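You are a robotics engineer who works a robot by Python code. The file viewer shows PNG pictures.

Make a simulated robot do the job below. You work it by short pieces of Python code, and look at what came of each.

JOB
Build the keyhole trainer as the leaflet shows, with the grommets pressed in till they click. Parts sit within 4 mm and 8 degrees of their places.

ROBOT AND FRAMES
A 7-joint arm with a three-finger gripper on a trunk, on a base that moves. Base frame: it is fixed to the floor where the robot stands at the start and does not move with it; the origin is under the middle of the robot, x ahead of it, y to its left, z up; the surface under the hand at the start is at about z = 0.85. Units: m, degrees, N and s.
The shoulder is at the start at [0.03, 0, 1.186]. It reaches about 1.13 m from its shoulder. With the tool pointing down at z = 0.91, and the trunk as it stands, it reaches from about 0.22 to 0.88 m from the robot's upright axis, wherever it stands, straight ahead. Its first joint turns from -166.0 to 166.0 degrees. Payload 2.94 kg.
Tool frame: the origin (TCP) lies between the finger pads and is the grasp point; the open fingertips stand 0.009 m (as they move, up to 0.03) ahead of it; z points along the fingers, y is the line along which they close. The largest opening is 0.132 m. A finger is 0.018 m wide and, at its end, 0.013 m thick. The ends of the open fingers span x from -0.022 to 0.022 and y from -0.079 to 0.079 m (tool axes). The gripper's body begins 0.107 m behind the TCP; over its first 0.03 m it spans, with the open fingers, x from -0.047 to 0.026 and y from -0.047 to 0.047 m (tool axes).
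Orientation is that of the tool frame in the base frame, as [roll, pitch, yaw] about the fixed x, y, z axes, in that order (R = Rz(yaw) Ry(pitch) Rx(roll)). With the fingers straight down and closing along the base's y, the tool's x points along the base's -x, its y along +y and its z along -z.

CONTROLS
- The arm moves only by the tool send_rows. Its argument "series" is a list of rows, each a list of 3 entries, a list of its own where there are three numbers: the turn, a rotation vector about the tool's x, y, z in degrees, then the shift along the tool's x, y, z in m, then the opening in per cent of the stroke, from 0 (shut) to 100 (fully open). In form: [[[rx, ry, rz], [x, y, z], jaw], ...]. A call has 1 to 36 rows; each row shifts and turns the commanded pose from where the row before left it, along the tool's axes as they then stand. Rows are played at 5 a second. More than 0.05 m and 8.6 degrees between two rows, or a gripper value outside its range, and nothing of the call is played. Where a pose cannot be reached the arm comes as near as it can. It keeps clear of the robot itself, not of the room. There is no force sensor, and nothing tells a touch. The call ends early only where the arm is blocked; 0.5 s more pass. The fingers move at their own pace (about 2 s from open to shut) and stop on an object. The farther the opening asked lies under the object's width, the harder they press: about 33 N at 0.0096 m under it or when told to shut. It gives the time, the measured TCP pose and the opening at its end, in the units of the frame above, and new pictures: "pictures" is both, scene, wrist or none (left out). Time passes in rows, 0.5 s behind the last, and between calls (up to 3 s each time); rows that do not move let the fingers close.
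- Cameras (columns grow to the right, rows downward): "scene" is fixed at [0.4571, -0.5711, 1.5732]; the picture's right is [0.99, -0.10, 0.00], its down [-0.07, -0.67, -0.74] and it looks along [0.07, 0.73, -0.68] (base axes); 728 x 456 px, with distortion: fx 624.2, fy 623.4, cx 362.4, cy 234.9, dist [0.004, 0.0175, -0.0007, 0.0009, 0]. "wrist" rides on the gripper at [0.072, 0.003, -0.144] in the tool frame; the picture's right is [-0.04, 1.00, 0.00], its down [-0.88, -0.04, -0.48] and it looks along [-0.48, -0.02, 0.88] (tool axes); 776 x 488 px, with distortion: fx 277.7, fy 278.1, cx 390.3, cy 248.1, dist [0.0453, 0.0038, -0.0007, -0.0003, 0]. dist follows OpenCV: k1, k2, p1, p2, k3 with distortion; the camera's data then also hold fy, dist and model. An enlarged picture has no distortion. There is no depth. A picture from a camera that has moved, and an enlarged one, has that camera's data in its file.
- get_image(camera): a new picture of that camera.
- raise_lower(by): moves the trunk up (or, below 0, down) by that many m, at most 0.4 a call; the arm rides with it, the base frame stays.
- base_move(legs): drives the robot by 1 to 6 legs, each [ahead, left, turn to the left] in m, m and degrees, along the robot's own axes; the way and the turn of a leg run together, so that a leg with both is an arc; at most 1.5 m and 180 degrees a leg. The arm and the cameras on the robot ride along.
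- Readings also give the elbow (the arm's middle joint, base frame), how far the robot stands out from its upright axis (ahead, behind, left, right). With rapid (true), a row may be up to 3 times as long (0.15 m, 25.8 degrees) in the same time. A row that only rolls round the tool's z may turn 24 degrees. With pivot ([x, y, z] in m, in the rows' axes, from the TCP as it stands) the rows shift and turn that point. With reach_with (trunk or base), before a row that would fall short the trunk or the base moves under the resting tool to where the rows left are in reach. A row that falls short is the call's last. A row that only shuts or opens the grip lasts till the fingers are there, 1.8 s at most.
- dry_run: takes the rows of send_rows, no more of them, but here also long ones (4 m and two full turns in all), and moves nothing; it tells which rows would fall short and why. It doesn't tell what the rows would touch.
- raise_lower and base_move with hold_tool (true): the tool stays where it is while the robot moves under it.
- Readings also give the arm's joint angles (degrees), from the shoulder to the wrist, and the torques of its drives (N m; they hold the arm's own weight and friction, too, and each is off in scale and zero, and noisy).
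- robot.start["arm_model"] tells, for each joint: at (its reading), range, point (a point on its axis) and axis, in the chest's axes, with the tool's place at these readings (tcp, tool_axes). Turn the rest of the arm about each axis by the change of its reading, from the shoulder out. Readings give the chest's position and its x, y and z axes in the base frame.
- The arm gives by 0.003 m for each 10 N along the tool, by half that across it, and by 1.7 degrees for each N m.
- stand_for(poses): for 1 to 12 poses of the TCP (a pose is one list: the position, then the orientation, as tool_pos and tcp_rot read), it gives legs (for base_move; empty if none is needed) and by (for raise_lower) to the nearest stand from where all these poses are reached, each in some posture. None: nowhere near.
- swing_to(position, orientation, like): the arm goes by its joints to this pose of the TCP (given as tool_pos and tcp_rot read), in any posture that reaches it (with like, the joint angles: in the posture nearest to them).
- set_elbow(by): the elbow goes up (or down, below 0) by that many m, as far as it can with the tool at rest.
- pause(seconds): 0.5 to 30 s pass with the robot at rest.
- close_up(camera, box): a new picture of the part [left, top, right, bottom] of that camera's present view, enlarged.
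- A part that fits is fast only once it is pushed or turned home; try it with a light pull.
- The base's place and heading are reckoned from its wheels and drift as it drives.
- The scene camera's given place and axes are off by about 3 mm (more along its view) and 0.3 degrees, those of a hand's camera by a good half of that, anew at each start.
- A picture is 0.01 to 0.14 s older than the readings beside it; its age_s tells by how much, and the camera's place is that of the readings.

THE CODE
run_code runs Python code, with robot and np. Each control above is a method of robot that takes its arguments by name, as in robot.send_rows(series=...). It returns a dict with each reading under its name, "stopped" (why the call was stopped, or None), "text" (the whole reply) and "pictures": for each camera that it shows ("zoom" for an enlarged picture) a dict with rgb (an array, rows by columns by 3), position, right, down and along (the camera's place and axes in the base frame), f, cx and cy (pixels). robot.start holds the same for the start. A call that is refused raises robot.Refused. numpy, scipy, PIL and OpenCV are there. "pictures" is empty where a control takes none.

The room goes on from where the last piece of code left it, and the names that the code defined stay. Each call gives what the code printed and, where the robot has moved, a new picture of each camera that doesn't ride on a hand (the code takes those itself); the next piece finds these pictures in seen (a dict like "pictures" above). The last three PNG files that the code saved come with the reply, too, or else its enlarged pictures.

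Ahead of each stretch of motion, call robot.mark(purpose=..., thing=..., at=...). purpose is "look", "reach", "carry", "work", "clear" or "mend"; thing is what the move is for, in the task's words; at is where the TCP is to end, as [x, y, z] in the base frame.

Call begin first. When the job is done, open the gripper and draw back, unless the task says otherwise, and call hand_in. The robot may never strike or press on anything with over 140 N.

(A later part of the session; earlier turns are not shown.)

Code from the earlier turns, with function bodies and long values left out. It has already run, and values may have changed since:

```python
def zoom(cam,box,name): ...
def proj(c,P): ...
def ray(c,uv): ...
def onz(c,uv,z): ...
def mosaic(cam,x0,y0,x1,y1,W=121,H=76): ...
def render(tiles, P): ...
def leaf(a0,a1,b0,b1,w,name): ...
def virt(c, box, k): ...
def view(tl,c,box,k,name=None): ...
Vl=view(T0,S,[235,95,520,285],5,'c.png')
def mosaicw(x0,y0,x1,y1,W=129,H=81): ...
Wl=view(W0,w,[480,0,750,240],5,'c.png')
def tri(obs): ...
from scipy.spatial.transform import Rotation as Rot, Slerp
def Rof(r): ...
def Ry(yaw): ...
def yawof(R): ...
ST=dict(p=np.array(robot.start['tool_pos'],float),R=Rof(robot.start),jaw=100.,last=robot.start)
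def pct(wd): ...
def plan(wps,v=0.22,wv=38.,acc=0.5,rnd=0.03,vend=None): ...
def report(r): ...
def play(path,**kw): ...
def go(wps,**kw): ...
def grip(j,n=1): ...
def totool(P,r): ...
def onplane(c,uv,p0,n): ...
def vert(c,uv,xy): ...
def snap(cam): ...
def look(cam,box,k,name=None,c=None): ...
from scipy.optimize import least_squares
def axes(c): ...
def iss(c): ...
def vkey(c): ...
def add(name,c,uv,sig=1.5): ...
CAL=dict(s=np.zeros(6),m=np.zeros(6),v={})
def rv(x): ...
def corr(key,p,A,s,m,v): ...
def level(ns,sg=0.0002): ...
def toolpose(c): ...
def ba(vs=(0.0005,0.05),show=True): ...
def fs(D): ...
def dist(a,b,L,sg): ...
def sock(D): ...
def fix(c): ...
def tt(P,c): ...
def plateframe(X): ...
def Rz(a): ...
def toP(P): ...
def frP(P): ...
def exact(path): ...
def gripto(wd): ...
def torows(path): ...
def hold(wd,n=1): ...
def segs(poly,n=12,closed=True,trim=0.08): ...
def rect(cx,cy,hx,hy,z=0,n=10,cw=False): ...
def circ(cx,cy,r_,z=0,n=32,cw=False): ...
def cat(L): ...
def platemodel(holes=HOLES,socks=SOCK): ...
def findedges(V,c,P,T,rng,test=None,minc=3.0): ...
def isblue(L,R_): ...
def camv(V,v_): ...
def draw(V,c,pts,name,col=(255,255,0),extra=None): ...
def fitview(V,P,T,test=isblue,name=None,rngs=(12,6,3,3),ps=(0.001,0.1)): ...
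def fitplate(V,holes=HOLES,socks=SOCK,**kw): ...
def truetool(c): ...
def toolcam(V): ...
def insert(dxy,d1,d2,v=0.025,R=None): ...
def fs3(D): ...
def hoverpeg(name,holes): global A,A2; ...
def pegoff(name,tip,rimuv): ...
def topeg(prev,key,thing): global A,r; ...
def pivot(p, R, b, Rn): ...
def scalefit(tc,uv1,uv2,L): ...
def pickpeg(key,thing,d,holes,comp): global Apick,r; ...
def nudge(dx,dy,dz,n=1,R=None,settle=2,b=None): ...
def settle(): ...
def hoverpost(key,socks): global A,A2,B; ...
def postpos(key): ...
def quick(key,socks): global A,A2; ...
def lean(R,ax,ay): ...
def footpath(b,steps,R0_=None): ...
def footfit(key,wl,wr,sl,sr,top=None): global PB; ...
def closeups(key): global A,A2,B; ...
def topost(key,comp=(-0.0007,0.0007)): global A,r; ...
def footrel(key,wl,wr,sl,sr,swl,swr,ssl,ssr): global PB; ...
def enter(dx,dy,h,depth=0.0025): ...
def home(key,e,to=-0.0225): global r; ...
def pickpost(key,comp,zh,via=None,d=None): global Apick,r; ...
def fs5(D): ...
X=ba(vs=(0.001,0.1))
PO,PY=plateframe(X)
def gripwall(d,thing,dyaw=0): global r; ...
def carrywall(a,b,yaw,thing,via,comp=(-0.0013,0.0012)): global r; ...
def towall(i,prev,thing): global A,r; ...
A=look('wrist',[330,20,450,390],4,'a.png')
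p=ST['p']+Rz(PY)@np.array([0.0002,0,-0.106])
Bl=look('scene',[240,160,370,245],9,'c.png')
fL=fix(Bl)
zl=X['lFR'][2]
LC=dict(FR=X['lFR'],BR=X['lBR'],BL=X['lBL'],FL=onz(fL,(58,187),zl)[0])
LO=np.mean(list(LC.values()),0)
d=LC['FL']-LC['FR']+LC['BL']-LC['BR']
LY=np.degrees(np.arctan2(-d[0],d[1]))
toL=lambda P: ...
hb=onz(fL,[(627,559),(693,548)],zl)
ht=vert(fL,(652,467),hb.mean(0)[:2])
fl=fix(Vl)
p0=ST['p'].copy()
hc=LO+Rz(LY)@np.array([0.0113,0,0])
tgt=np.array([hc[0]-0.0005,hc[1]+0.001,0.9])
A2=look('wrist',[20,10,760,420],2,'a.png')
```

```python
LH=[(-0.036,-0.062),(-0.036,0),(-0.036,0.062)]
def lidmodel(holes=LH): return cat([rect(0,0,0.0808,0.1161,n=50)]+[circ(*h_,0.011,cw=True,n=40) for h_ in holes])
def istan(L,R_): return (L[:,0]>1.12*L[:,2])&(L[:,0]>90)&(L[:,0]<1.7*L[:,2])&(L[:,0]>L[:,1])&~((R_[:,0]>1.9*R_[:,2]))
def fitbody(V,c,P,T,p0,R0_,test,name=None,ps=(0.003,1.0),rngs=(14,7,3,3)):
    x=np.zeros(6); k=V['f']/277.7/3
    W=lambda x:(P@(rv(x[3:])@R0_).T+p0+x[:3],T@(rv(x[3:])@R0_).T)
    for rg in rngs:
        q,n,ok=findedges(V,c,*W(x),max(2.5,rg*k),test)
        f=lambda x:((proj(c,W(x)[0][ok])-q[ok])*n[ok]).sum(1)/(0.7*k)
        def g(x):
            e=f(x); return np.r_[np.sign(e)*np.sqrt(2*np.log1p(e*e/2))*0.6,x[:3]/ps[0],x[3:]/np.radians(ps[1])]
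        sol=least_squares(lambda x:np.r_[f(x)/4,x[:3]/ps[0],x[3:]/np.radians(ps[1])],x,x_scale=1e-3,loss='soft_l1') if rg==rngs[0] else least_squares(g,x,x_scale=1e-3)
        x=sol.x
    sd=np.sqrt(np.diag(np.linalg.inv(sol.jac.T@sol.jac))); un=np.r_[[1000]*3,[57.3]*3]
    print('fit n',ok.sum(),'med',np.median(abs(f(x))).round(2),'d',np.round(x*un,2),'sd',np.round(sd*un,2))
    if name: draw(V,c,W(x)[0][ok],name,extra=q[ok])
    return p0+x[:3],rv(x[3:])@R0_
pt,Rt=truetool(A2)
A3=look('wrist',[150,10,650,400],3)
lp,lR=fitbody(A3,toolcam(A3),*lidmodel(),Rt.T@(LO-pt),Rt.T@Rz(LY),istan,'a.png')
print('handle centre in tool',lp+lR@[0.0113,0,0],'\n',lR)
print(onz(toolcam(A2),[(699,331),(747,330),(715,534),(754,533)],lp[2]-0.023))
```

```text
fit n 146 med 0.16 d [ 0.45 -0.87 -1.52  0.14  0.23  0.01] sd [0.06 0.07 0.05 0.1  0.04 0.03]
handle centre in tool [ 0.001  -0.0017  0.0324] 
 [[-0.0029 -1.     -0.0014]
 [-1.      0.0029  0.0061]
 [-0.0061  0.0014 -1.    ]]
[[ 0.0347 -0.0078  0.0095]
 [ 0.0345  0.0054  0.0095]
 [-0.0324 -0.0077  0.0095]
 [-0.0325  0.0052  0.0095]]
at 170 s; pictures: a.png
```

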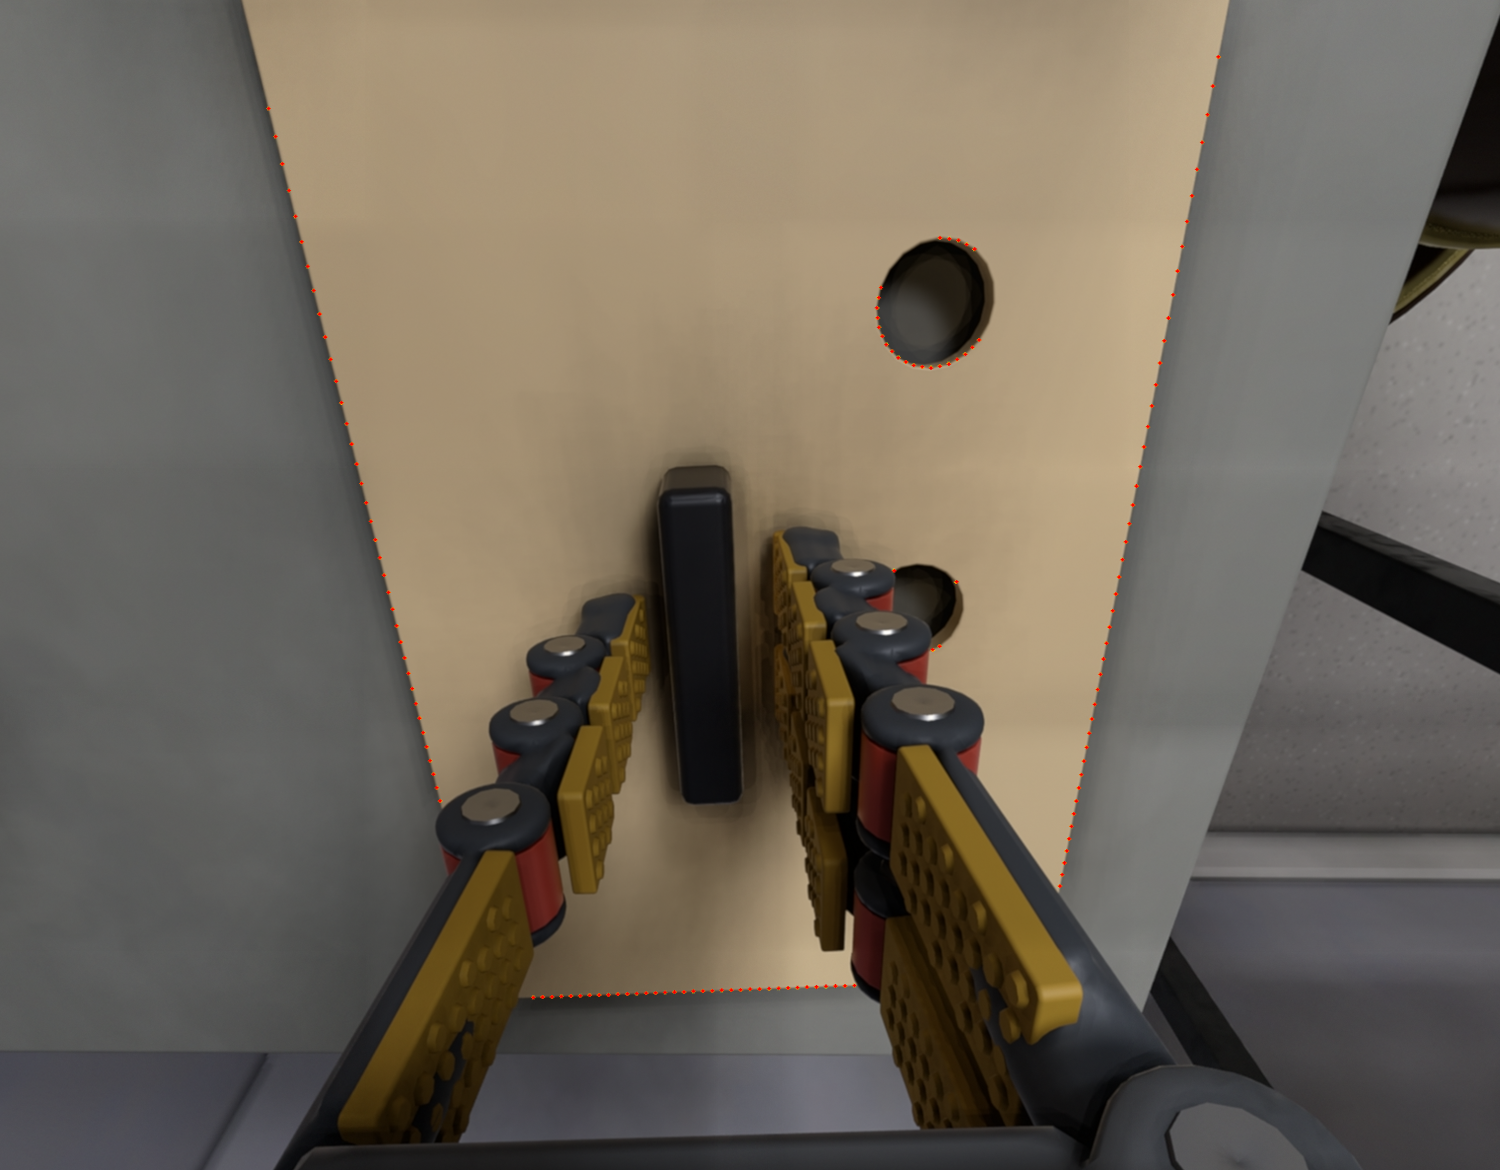

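```python
p=ST['p']+ST['R']@np.array([0.001,-0.0012,0.0005])
robot.mark(purpose='reach',thing='lid',at=p.tolist())
r=play([(p,ST['R'],pct(0.022)),(p,ST['R'],pct(0.022)),(p,ST['R'],pct(0.003))])
assert 0.011<r['gripper_width']<0.016
p0=ST['p'].copy(); h=frP([0.011,0,0]); tgt=np.array([h[0],h[1]+0.001,1.046])
robot.mark(purpose='carry',thing='lid',at=tgt.tolist())
r=go([(p0+[0,0,0.015],None,None,0.06),(np.r_[p0[:2],1.085],None,None,0.18),((tgt[0],tgt[1],1.085),Ry(PY+90),None,0.18),(tgt+[0,0,0.008],None,None,0.08),(tgt,None,None,0.025)],rnd=0.025,acc=0.4)
A3=look('wrist',[100,10,700,400],3)
lp,lR=fitbody(A3,toolcam(A3),*lidmodel(),lp-[0.001,-0.0012,0.0005],lR,istan,'a.png')
B=look('scene',[245,190,425,430],6,'b.png')
```

```text
t 171.8 pos [0.4441, 0.2716, 0.8969] rot [-179.9, 0.2, -79.1] yaw 100.90 w 0.014 | meas-cmd mm [-1.3 -0.  -2.6] deg [ 0.22 -0.06 -0.29] stopped None
   q [-33.0, 12.3, 41.1, 97.5, 0.5, 28.9, -68.4] tau [0.47, -25.23, -21.36, -9.29, -0.74, -0.41, 0.02] chest [0.0039, 0.0028, 1.1885]
t 176.2 pos [0.4766, -0.0225, 1.0436] rot [179.9, 0.0, -82.2] yaw 97.80 w 0.014 | meas-cmd mm [ 0.8 -1.3 -2.4] deg [-0.01  0.1   0.03] stopped None
   q [3.0, -4.6, 34.3, 107.2, -0.1, 43.0, -100.7] tau [1.09, -21.05, -22.52, -12.46, -0.65, -0.06, -0.02] chest [0.0036, 0.0002, 1.1895]
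fit n 186 med 0.35 d [-0.37  0.04 -0.81 -0.12  0.34  0.11] sd [0.05 0.05 0.06 0.09 0.04 0.03]
at 176 s; pictures: scene, a.png, b.png
```

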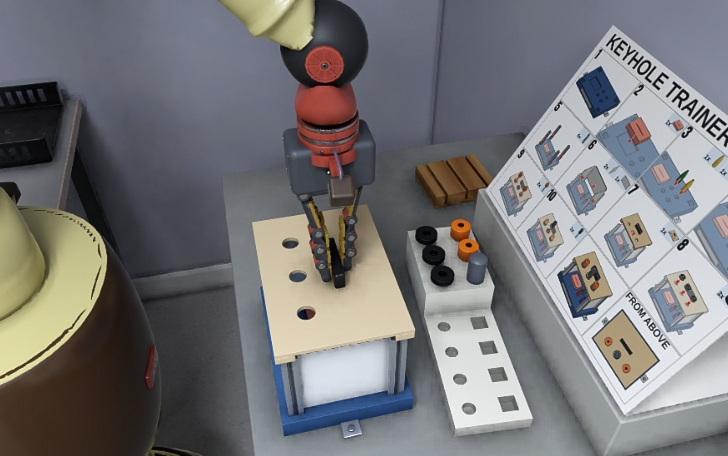

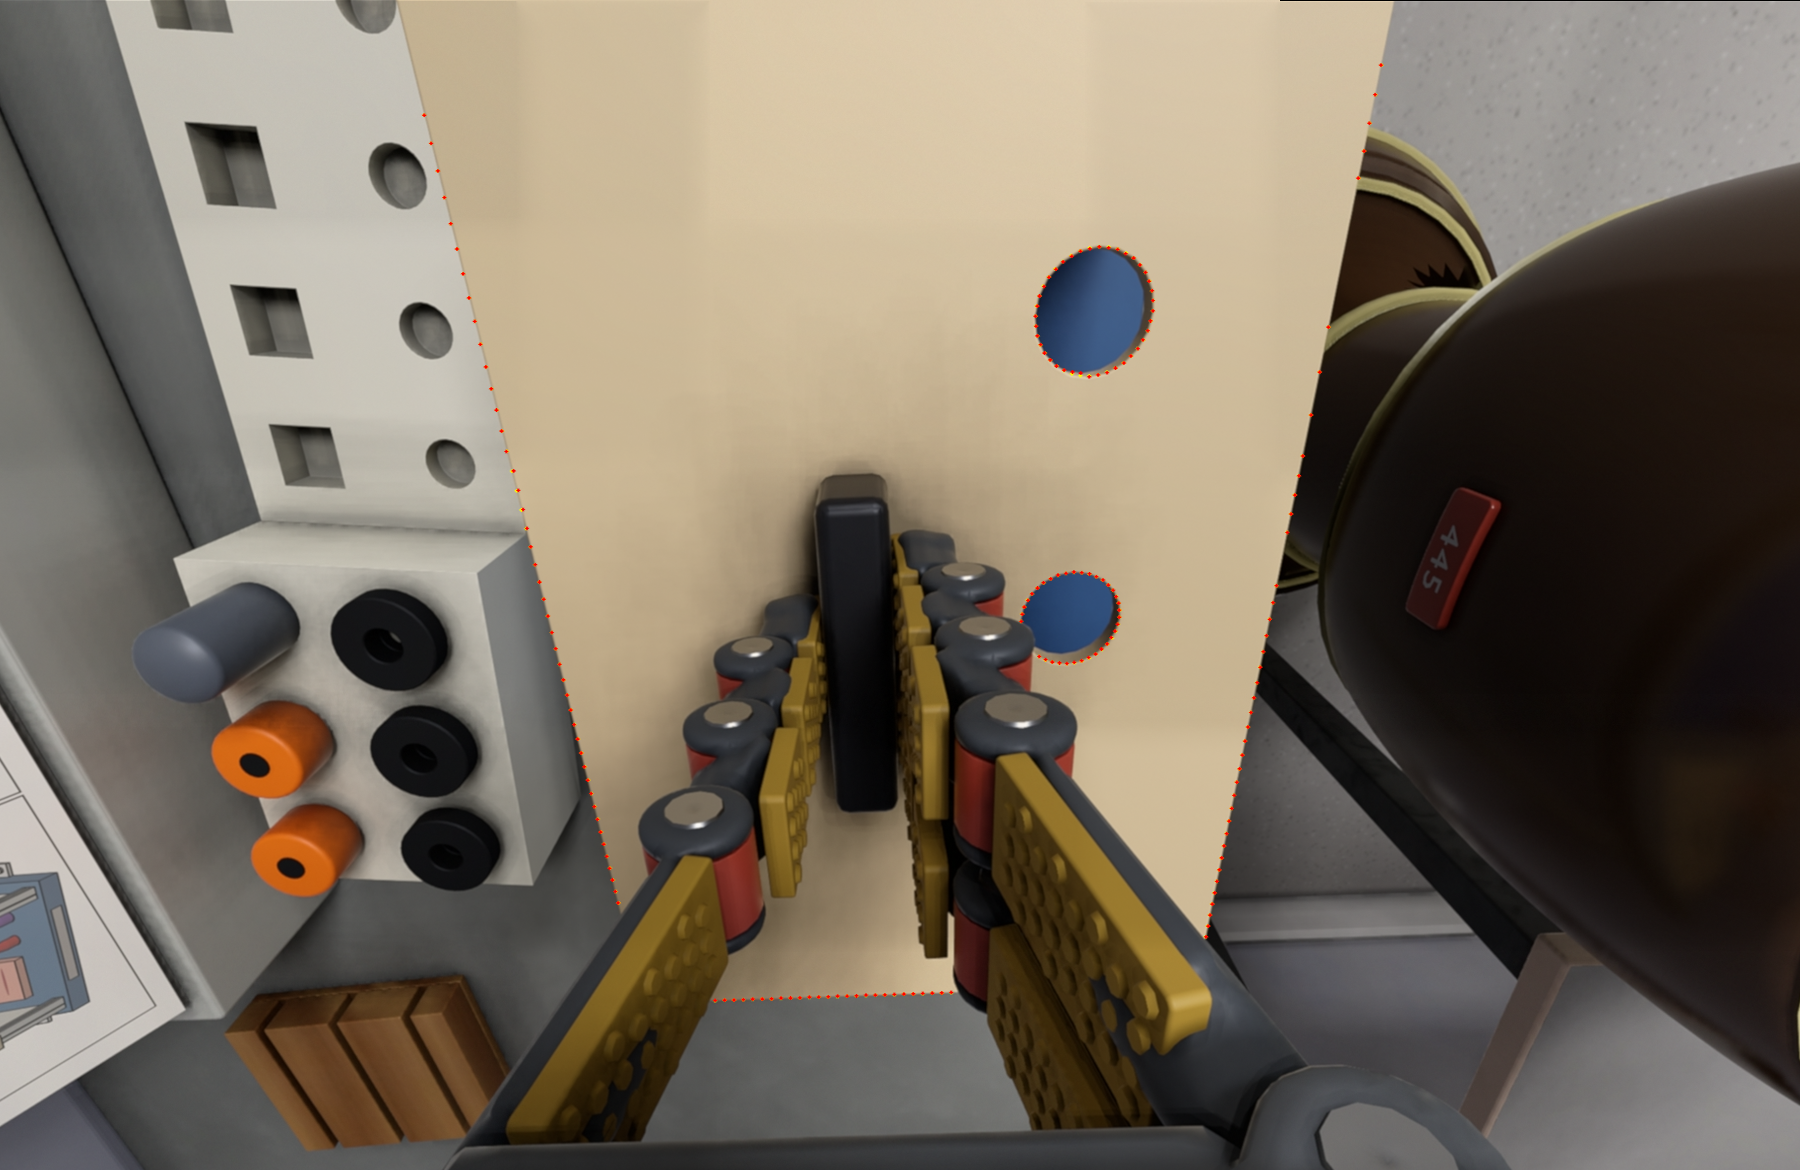

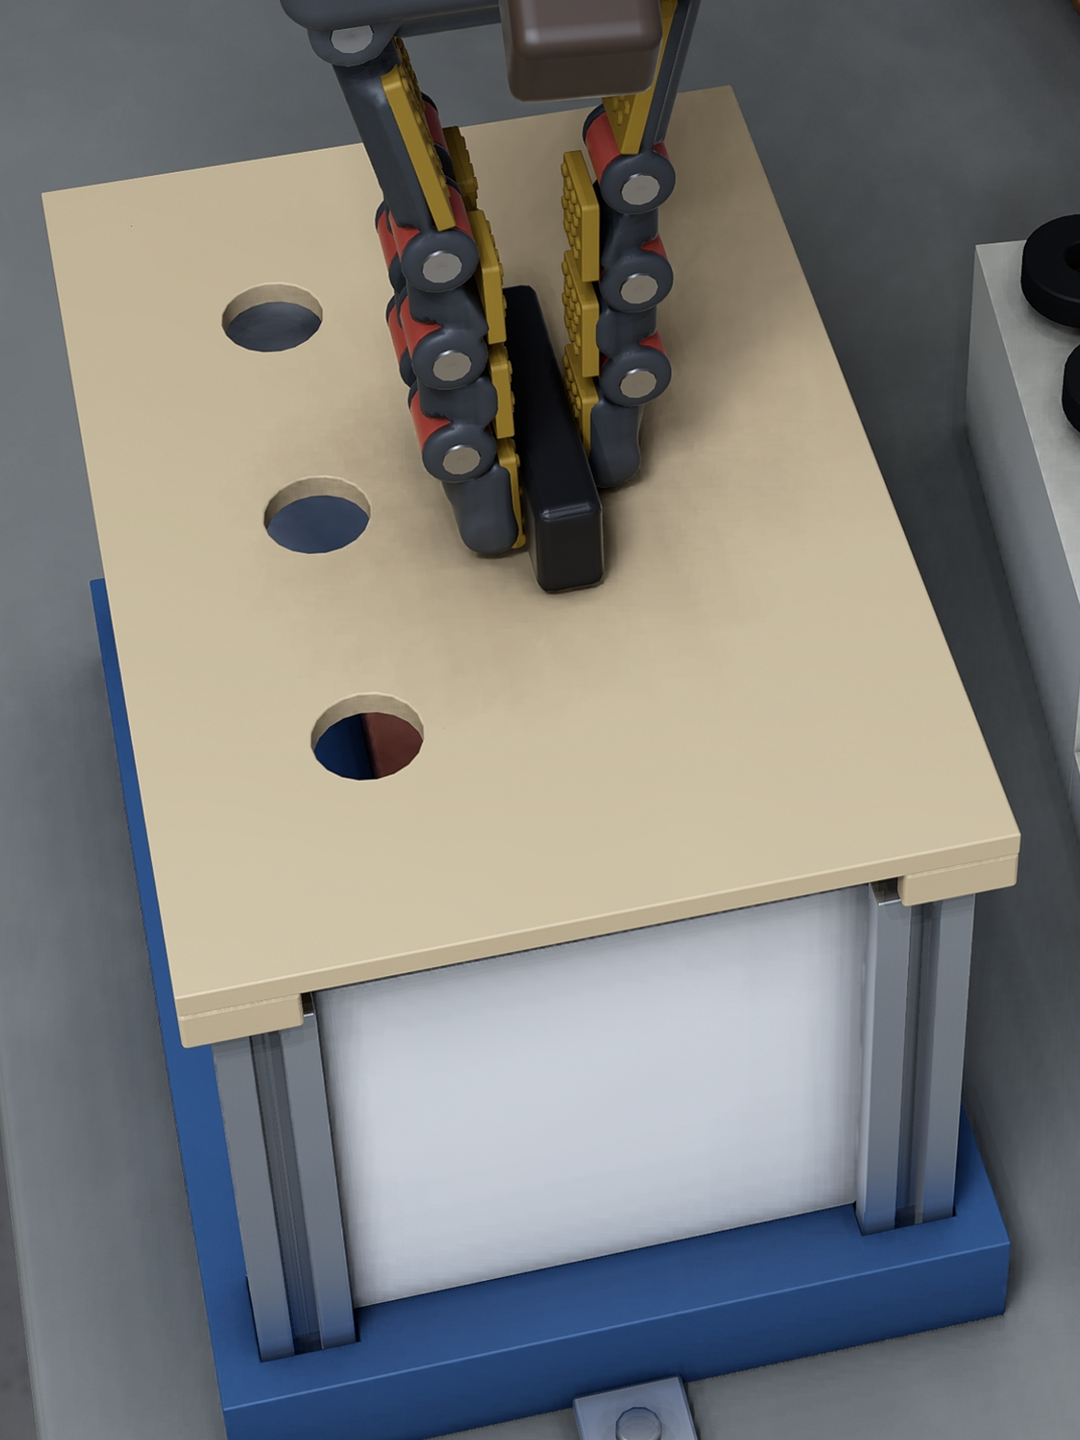

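```python
for n,a in [('g1',(447,855)),('g2',(419,759)),('g3',(383,645))]: add(n,A3,a,2.5)
for n,a in [('o1',(291,868)),('o2',(254.5,765)),('rkFL',(533,885)),('rkFM',(478,573)),('p1s',(329,428))]: add(n,A3,a,1.2)
for n,a,b in [('L6h1',(1094.5,311.5),(367,736)),('L6h2',(1070,617),(317,514)),('f6d',(964,572),(461,459)),('f6t',(752,648),(638,382))]: add(n,A3,a,1.2); add(n,B,b,1.5)
X=ba(vs=(0.001,0.1),show=False); PO,PY=plateframe(X); print(PO,PY,CAL['s'],CAL['m'],CAL['v'][vkey(A3)])
print(toP(X['L6h1'])*1000,toP(X['L6h2'])*1000)
lp,lR=fitbody(A3,toolcam(A3),*lidmodel(),lp,lR,istan)
pt,Rt=truetool(A3); Lp=pt+Rt@lp; LR=Rt@lR; print('via wrist',toP(Lp)*1000,Rot.from_matrix(Rz(PY).T@LR).as_rotvec(degrees=True),'act-cmd',pt-ST['p'])
fB=fix(B); cor=[(173,998),(1021,835),(729,85),(42,194)]
q=toP(onz(fB,cor,Lp[2]))*1000; print(q,q.mean(0))
M=np.array([(-0.0808,-0.1161,0),(0.0808,-0.1161,0),(0.0808,0.1161,0),(-0.0808,0.1161,0),(-0.036,-0.062,0),(-0.036,0,0),(-0.036,0.062,0)]); UV=np.array(cor+[(367,736),(317,514),(272,317)],float)
s_=least_squares(lambda x:(proj(fB,M@(rv(x[3:])@Rz(PY)).T+Lp+x[:3])-UV).ravel(),np.zeros(6),x_scale=1e-3); print('scene only',toP(Lp+s_.x[:3])*1000,np.degrees(Rz(PY).T@s_.x[3:]),s_.fun.round(1))
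```

```text
[ 0.4648 -0.0238  0.8781] 7.7645542027162024 [ 0.0014 -0.0029  0.0008  0.0006  0.004   0.0023] [-0.0005  0.0016  0.0003 -0.0008 -0.0004 -0.001 ] [0.0005 0.0004 0.0007 0.0003 0.0003 0.0003]
[-36.1082 -62.2718 133.9586] [-36.0445  -0.5025 133.8916]
fit n 186 med 0.35 d [ 0.04 -0.05 -0.04 -0.   -0.03 -0.  ] sd [0.05 0.05 0.06 0.09 0.04 0.03]
via wrist [  0.01     0.0076 133.684 ] [-0.5197 -0.0237  0.0833] act-cmd [-0.0001 -0.0013 -0.0031]
[[ -81.1541 -115.6502  133.684 ]
 [  81.1697 -115.7126  133.684 ]
 [  79.9584  115.1484  133.684 ]
 [ -81.1723  114.3482  133.684 ]] [ -0.2996  -0.4666 133.684 ]
scene only [ -0.3284  -0.8979 134.373 ] [-0.5089 -0.015   0.0732] [ 1.   0.5 -0.5 -0.6  1.4  0.4 -0.6 -0.8 -0.6 -0.5 -0.6  0.5 -0.1  0.6]
at 176 s; pictures: none, as the robot has not moved
```

```python
robot.mark(purpose='carry',thing='lid',at=(ST['p']-[0,0,0.0155]).tolist())
t0=np.array(r['joint torques'])
path=footpath(lp,[(-0.1,0.2,-2,0,-0.45),(-0.2,0.2,-4.5,0,-0.45),(-0.2,0.2,-7.5,0,-0.45),(-0.2,0.2,-10.5,0,-0.45)])
r=play(path)
B=look('scene',[245,190,425,430],6,'b.png')
def lidscene(B,p0,R0_,holes=LH):
    P,T=cat([segs([(0.0808,-0.1161,0),(0.0808,0.1161,0),(-0.0808,0.1161,0),(-0.0808,-0.1161,0)],n=50,closed=False)]+[tuple(a[20:] for a in circ(*h_,0.011,cw=True,n=40)) for h_ in holes])
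    p,R=fitbody(B,fix(B),P,T,p0,R0_,istan,ps=(0.003,0.7),rngs=(3,1.5,0.7,0.7)); print('lid',np.round(toP(p)*1000,1),Rot.from_matrix(Rz(PY).T@R).as_rotvec(degrees=True).round(2)); return p,R
Lp2,LR2=lidscene(B,frP([0,0,0.1235]),Rz(PY))
```

```text
t 177.3 pos [0.4735, -0.0229, 1.0333] rot [180.0, 0.5, -82.3] yaw 97.70 w 0.014 | meas-cmd mm [-2.1 -1.6 -2.2] deg [ 0.05  0.01 -0.07] stopped None
   q [3.2, -4.1, 35.0, 107.3, 0.6, 41.7, -101.5] tau [1.63, -20.72, -21.62, -12.06, -0.68, -0.23, 0.01] chest [0.0036, 0.0002, 1.1895]
fit n 181 med 0.03 d [-1.21 -0.59  1.49  0.06 -0.09  0.09] sd [0.14 1.01 0.88 0.19 0.4  0.1 ]
lid [ -1.3  -0.4 125. ] [ 0.04 -0.09  0.09]
at 177 s; pictures: scene, b.png
```

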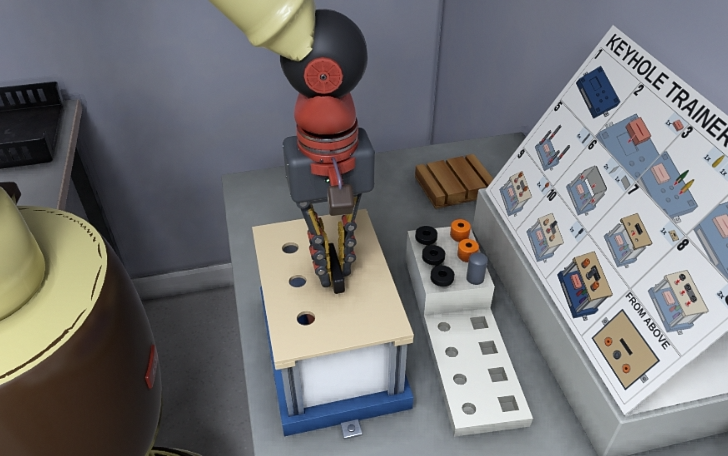

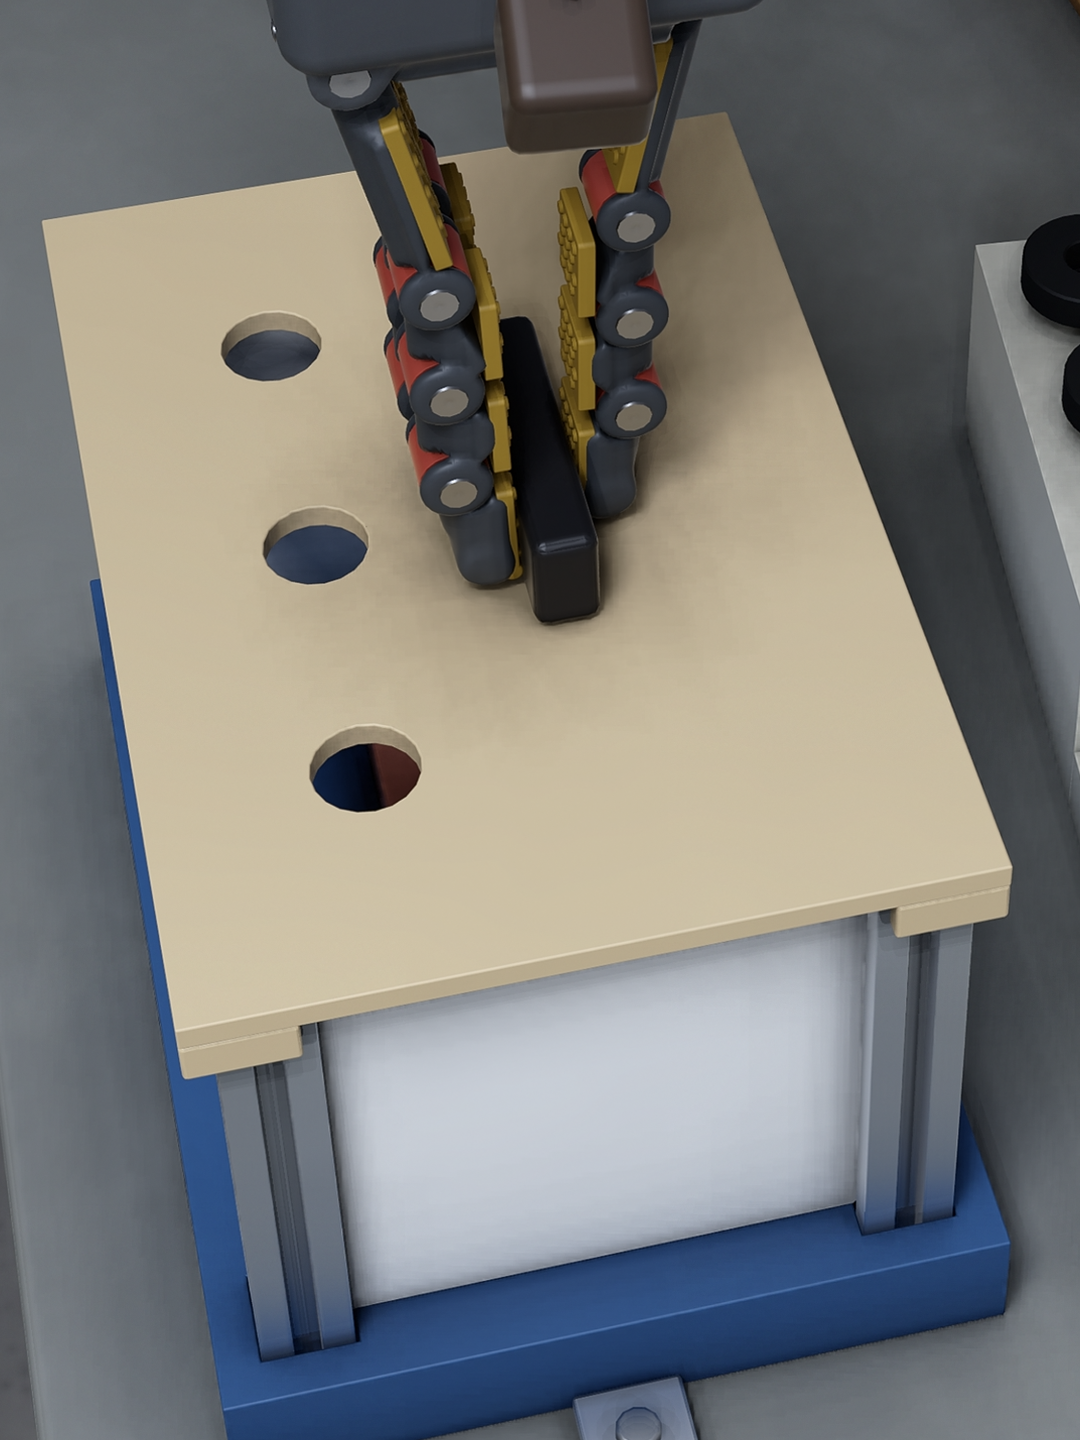

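```python
r=nudge(0.0007,0.0003,-0.0066,3,settle=0)
B=look('scene',[245,190,425,430],6,'b.png')
Lp2,LR2=lidscene(B,frP([0,0,0.119]),Rz(PY))
Bg=look('scene',[400,210,500,300],12,'a.png')
```

```text
t 178.1 pos [0.4766, -0.0224, 1.0272] rot [179.8, 0.2, -82.2] yaw 97.80 w 0.014 | meas-cmd mm [ 0.4 -1.5 -1.7] deg [-0.27  0.16  0.03] stopped None
   q [3.1, -3.6, 35.3, 107.1, 0.4, 41.2, -101.2] tau [-0.02, -19.51, -21.19, -11.76, -0.6, -0.3, -0.07] chest [0.0035, 0.0002, 1.1895]
fit n 181 med 0.03 d [-0.17 -0.61  0.99 -0.05 -0.05  0.05] sd [0.14 1.01 0.89 0.19 0.4  0.1 ]
lid [ -0.2  -0.6 120. ] [-0.06 -0.05  0.05]
at 178 s; pictures: scene, b.png, a.png
```

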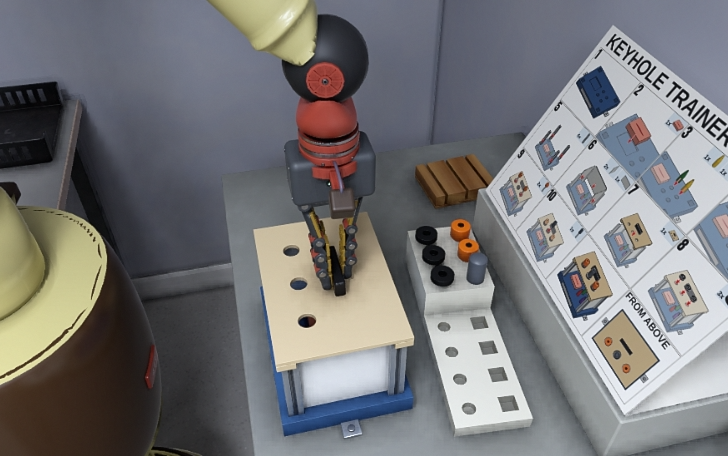

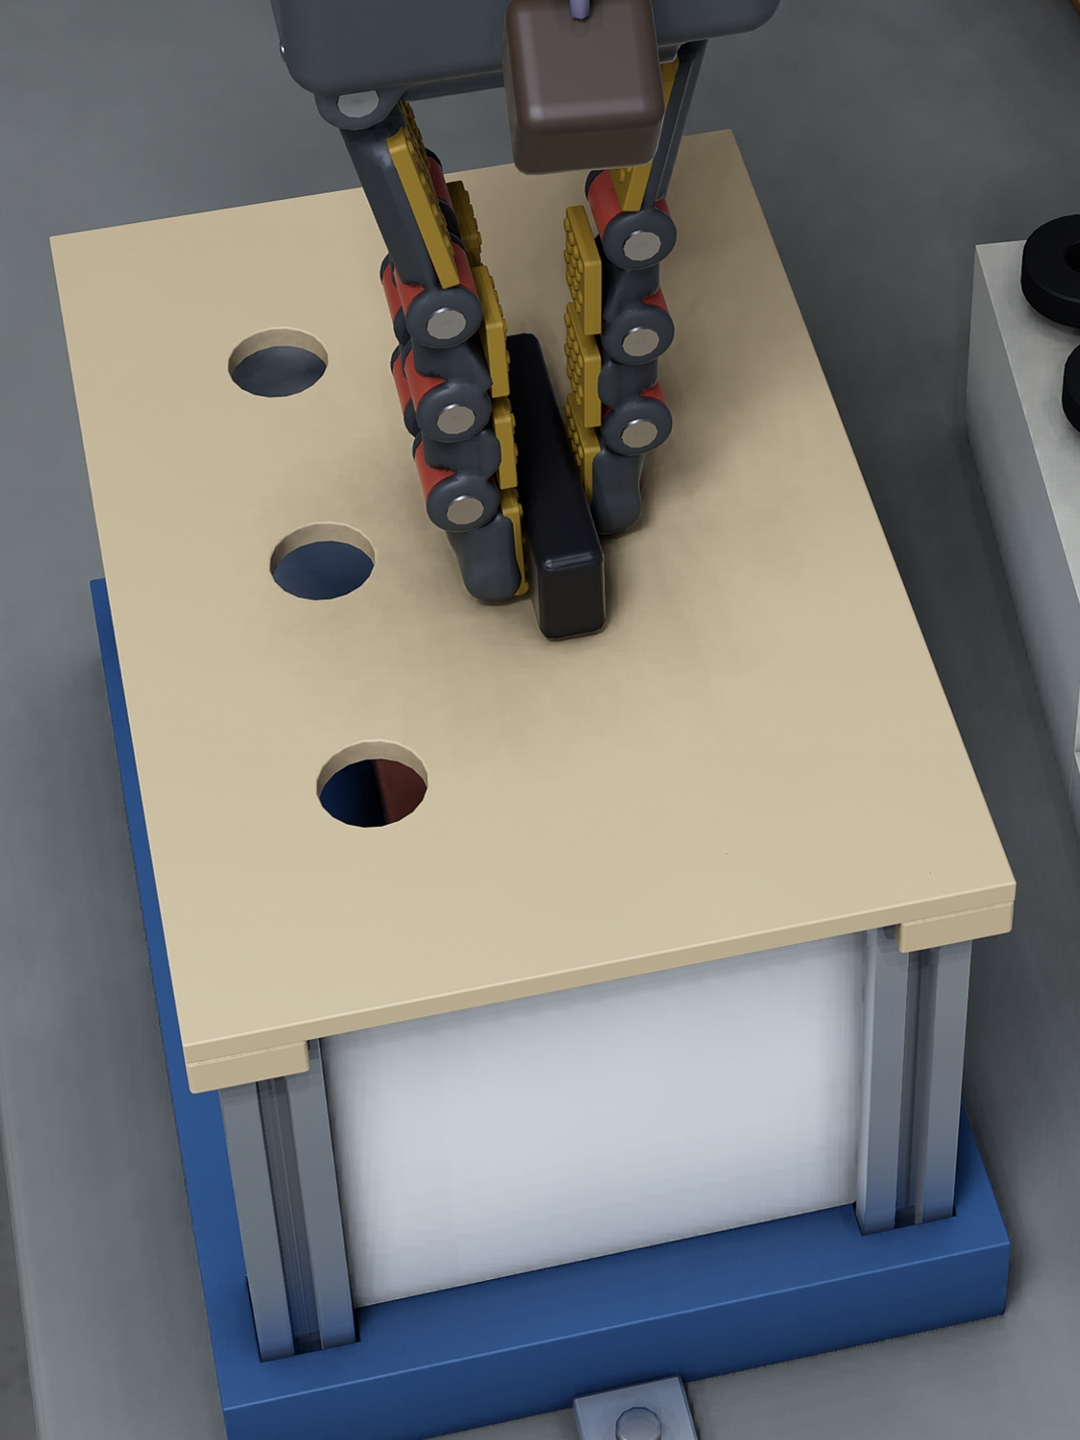

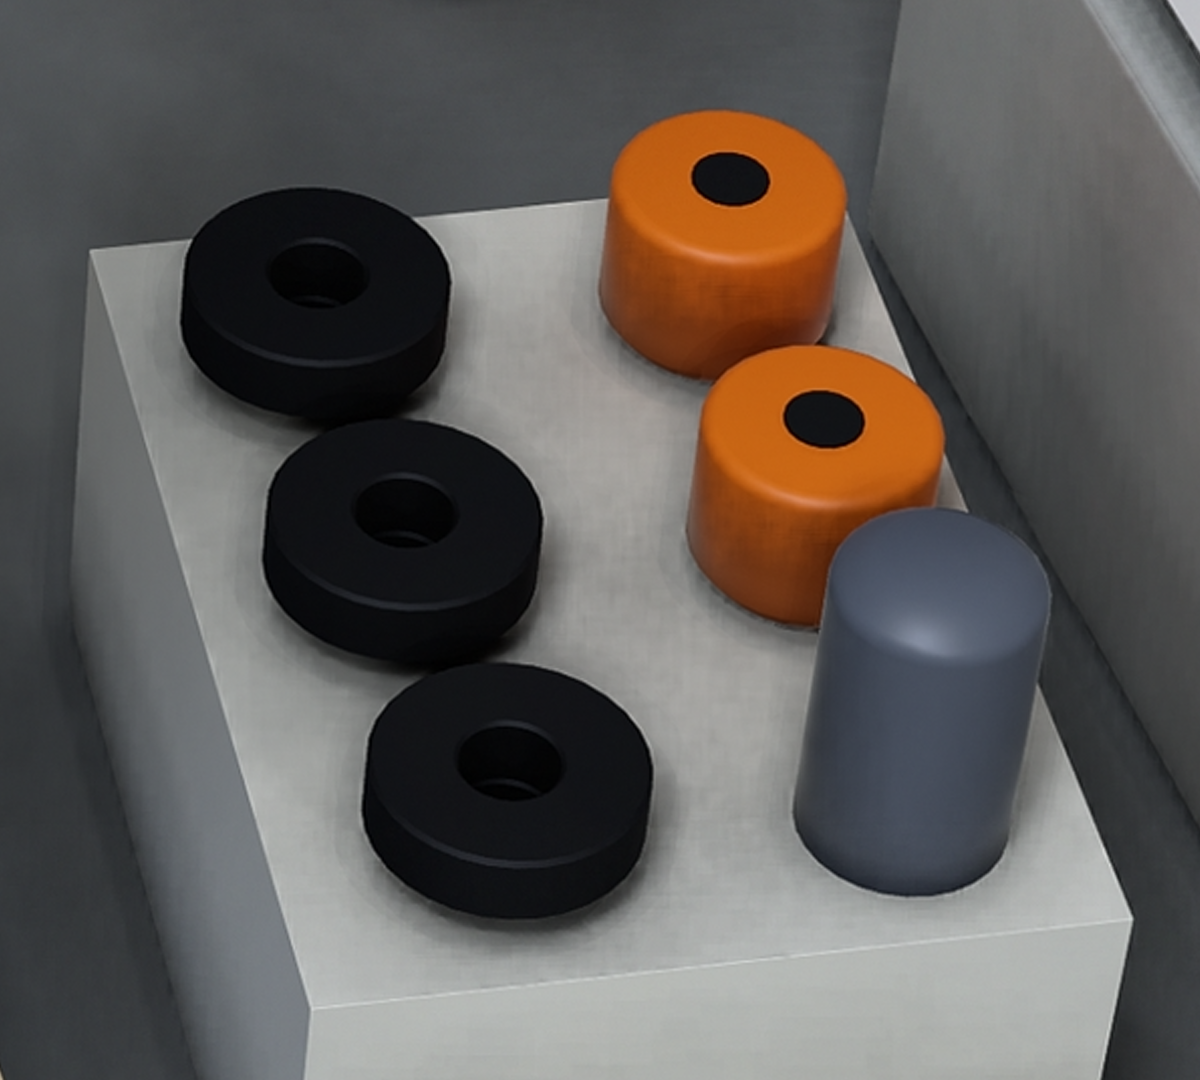

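```python
for k in('g1','g2','g3','o1','o2','rkFL'): print(k,X[k])
fg=fix(Bg); print('dia',np.linalg.norm(np.subtract(*onz(fg,[(364,775),(653,770)],X['g3'][2]))), np.linalg.norm(np.subtract(*onz(fg,[(698,432),(944,440)],X['o2'][2]))),np.linalg.norm(np.subtract(*onz(fg,[(827,590),(1051,595)],0.954))))
a=onz(fg,(512,865),X['g3'][2]-0.0003)[0]; print('flange',a,vert(fg,(506,917),a[:2]))
def overgrommet(key,yaw,prev,openw):
    global r,A,B
    p0=ST['p'].copy(); g=X[key]
    robot.mark(purpose='clear',thing=prev,at=(p0+[0,0,0.04]).tolist())
    gripto(openw)
    tgt=np.array([g[0]-0.0003,g[1]+0.001,0.976])
    robot.mark(purpose='reach',thing='grommet',at=tgt.tolist())
    r=go([(p0+[0,0,0.025],None,None,0.1),(np.r_[p0[:2],1.085],None,pct(0.041)),((tgt[0],tgt[1],1.085),Ry(yaw),None),(tgt+[0,0,0.02],None,None,0.16),(tgt,None,None,0.06)],rnd=0.025,wv=41)
    A=look('wrist',[300,150,480,300],6,'a.png')
overgrommet('g1',93,'lid',0.026)
B=look('scene',[245,190,500,430],5,'b.png')
Lp2,LR2=lidscene(B,frP([0,0,0.119]),Rz(PY))
```

```text
g1 [0.6225 0.119  0.9317]
g2 [0.6257 0.075  0.9321]
g3 [0.6301 0.0313 0.9325]
o1 [0.6758 0.1224 0.9404]
o2 [0.6776 0.0773 0.9406]
rkFL [0.5979 0.1441 0.9159]
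dia 0.034330388355608275 0.030010209953502134 0.026183939649203725
flange [0.6273 0.015  0.9322] [0.6273 0.015  0.9233]
t 179.1 pos [0.4753, -0.0219, 1.0276] rot [179.9, 0.6, -82.2] yaw 97.80 w 0.0256 | meas-cmd mm [-0.9 -1.  -1.3] deg [0.14 0.12 0.03] stopped None
   q [3.3, -3.5, 35.3, 107.1, 1.0, 41.1, -101.9] tau [1.1, -18.51, -20.59, -11.49, -0.66, -0.22, -0.07] chest [0.0032, 0.0002, 1.1895]
t 182.1 pos [0.6217, 0.1203, 0.9733] rot [179.8, 0.0, -87.1] yaw 92.90 w 0.0409 | meas-cmd mm [-0.5  0.3 -2.7] deg [-0.01  0.2  -0.1 ] stopped None
   q [-11.5, 19.9, 31.2, 83.8, 0.0, 44.9, -81.5] tau [0.69, -30.0, -23.3, -11.71, -0.68, -0.22, 0.0] chest [0.0066, 0.0021, 1.1892]
fit n 203 med 0.03 d [-0.37 -0.12  0.77 -0.09 -0.04  0.09] sd [0.12 0.87 0.81 0.15 0.29 0.1 ]
lid [ -0.4  -0.1 119.8] [-0.1  -0.03  0.09]
at 182 s; pictures: scene, a.png, b.png
```

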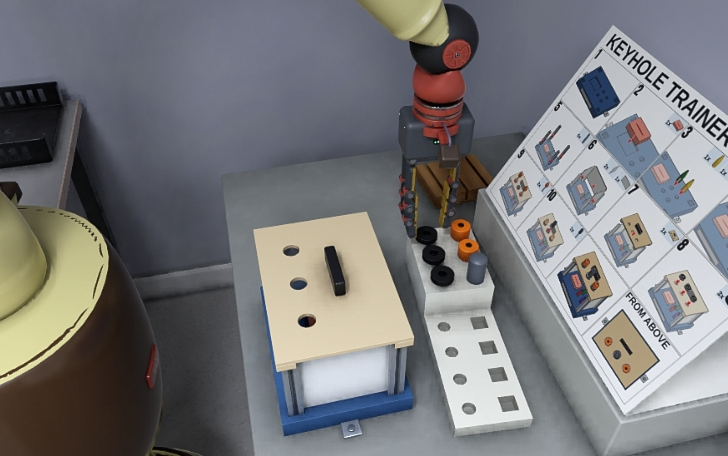

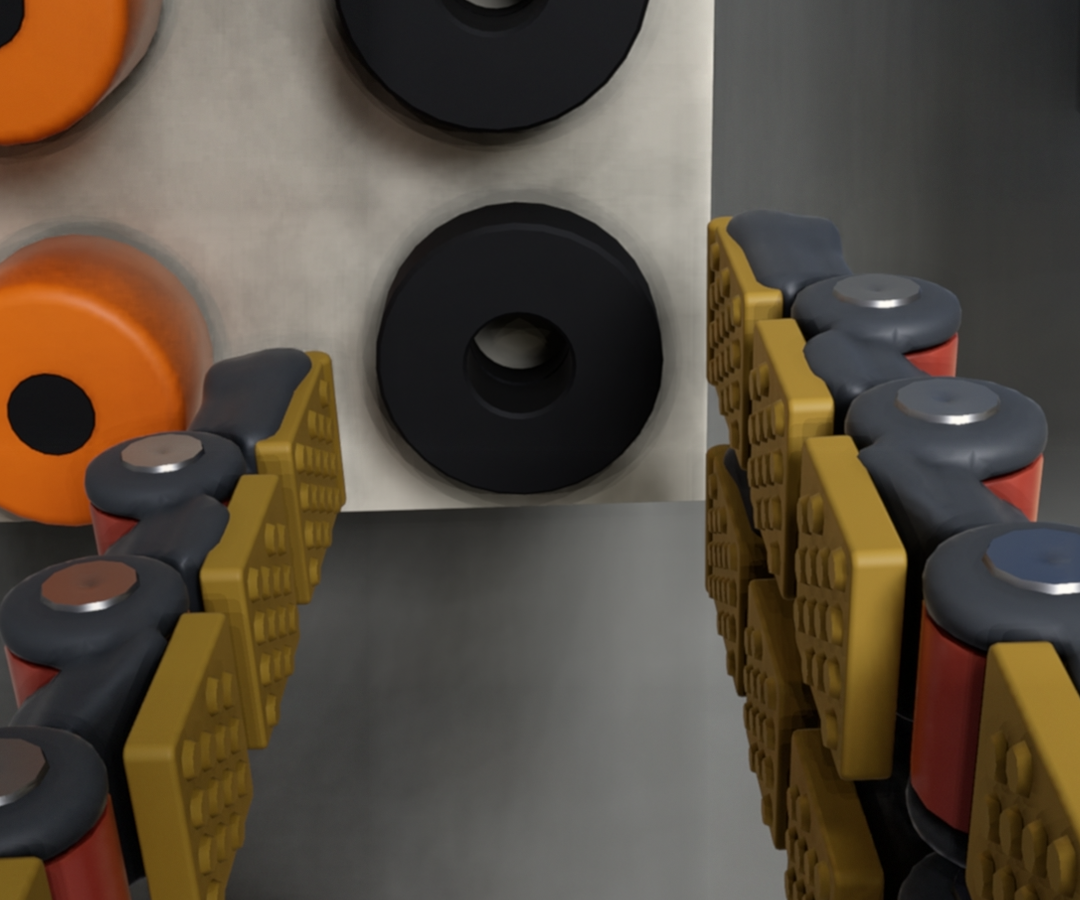

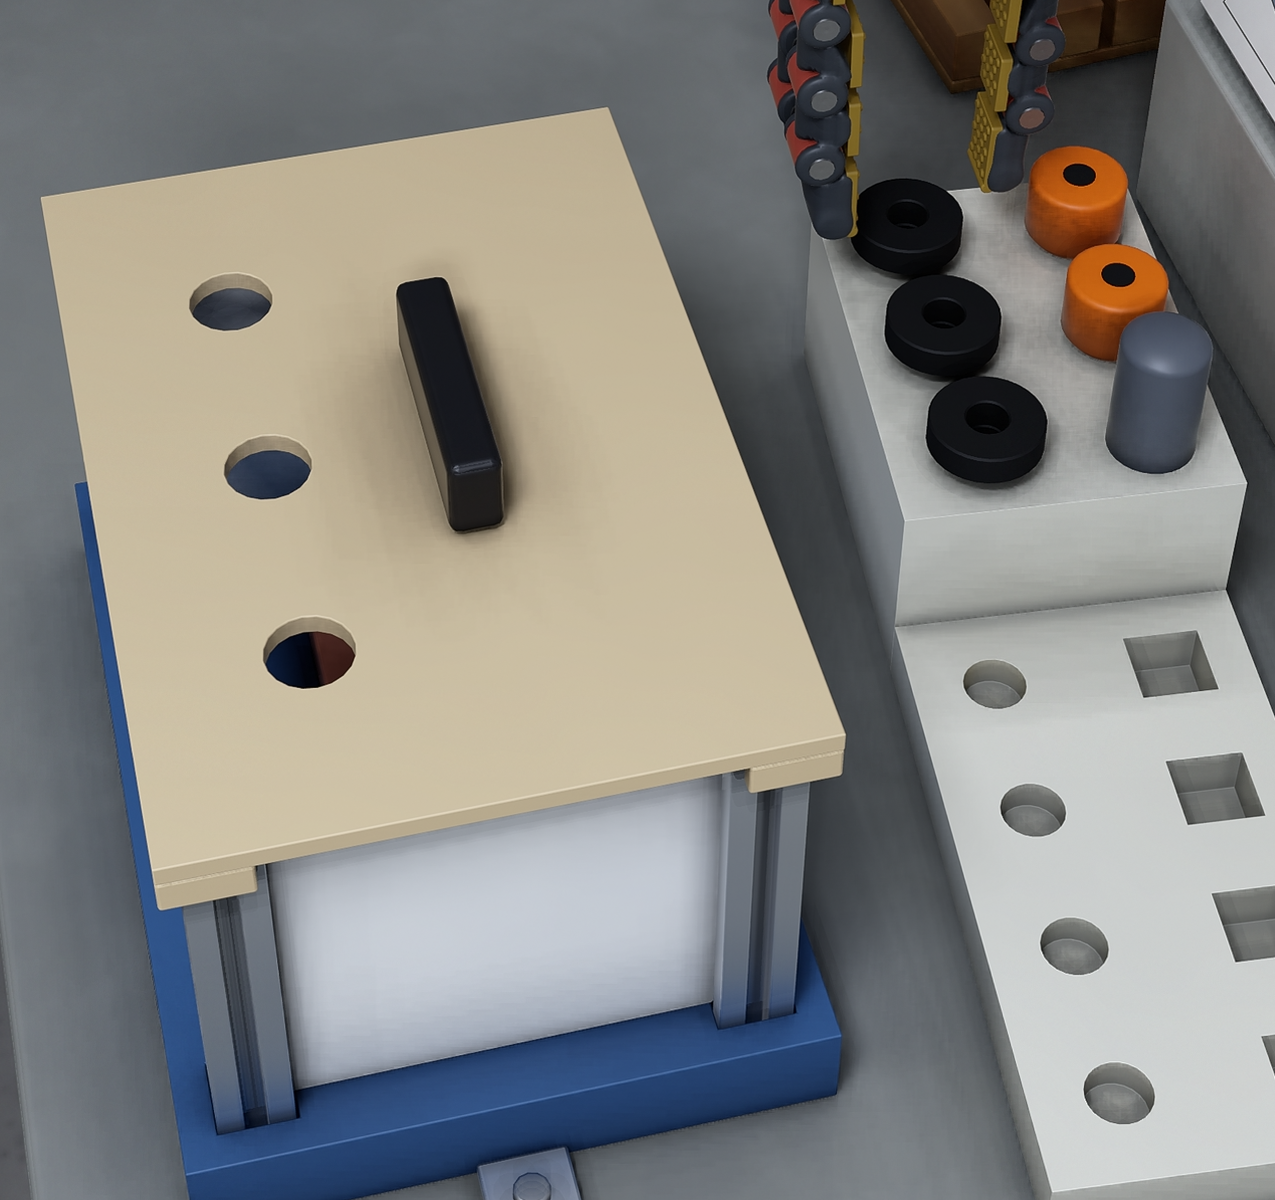

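```python
for n,a,b in [('f7d',(877,290),(821,169)),('f7t',(162,452),(1031,118))]: add(n,A,a,2); add(n,B,b,1.3)
add('o1',A,(51,414),2); add('g1',A,(520.5,363.5),2); add('g1',Bg,(317,274),3); add('g2',Bg,(405,511),3); add('g3',Bg,(510,761),3)
X=ba(vs=(0.001,0.1),show=False); PO,PY=plateframe(X); print(PO,PY)
g=tt(X['g1'],A)[0]; print(X['g1'],g,'f7d',tt(X['f7d'],A),'o1',tt(X['o1'],A),'act-cmd',truetool(A)[0]-ST['p'])
tc=toolcam(A); q=onz(tc,[(376,358),(663,358),(520,493),(520,226)],g[2]+0.0005); print(q, q[1,1]-q[0,1])
print(onplane(tc,[(518,203)],[g[0]+0.0168,0,0],np.array([1.,0,0])), onz(tc,[(464,363),(577,363),(473,343),(567,343)],g[2]))
```

```text
[ 0.4649 -0.0238  0.878 ] 7.761404825147295
[0.6226 0.1192 0.9317] [ 0.0023 -0.0002  0.0405] f7d [[ 0.0234  0.033  -0.0006]] o1 [[ 0.0018 -0.0534  0.0317]] act-cmd [ 0.0003  0.0015 -0.0038]
[[ 0.0035 -0.0171  0.041 ]
 [ 0.0021  0.0164  0.041 ]
 [-0.0146 -0.0011  0.041 ]
 [ 0.0185  0.0005  0.041 ]] 0.03356094925223431
[[0.0191 0.0002 0.0482]] [[ 0.0026 -0.0068  0.0405]
 [ 0.0021  0.0064  0.0405]
 [ 0.005  -0.0056  0.0405]
 [ 0.0046  0.0053  0.0405]]
at 182 s; pictures: none, as the robot has not moved
```

```python
p=ST['p']+ST['R']@np.array([0.0021,-0.0004,0.0192])
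robot.mark(purpose='reach',thing='grommet',at=p.tolist())
r=go([(p,None,None)],v=0.05)
r=gripto(0.0275)
A=look('wrist',[300,150,480,300],6,'a.png')
B=look('scene',[390,195,480,270],12,'b.png')
```

```text
t 183.1 pos [0.6223, 0.117, 0.9551] rot [179.8, 0.1, -87.1] yaw 92.90 w 0.0409 | meas-cmd mm [-0.4 -0.9 -1.7] deg [ 0.09  0.2  -0.1 ] stopped None
   q [-11.2, 21.1, 32.0, 83.5, 0.0, 43.1, -81.9] tau [0.79, -30.28, -24.03, -11.21, -0.76, -0.26, 0.01] chest [0.0064, 0.002, 1.1892]
t 184.1 pos [0.6232, 0.1179, 0.9536] rot [179.8, 0.0, -87.1] yaw 92.90 w 0.032 | meas-cmd mm [ 0.5 -0.  -3.2] deg [-0.01  0.2  -0.1 ] stopped None
   q [-11.2, 21.2, 32.0, 83.5, 0.0, 43.2, -81.8] tau [1.19, -29.05, -23.85, -11.52, -0.74, -0.19, -0.08] chest [0.0063, 0.002, 1.1892]
at 184 s; pictures: scene, a.png, b.png
```

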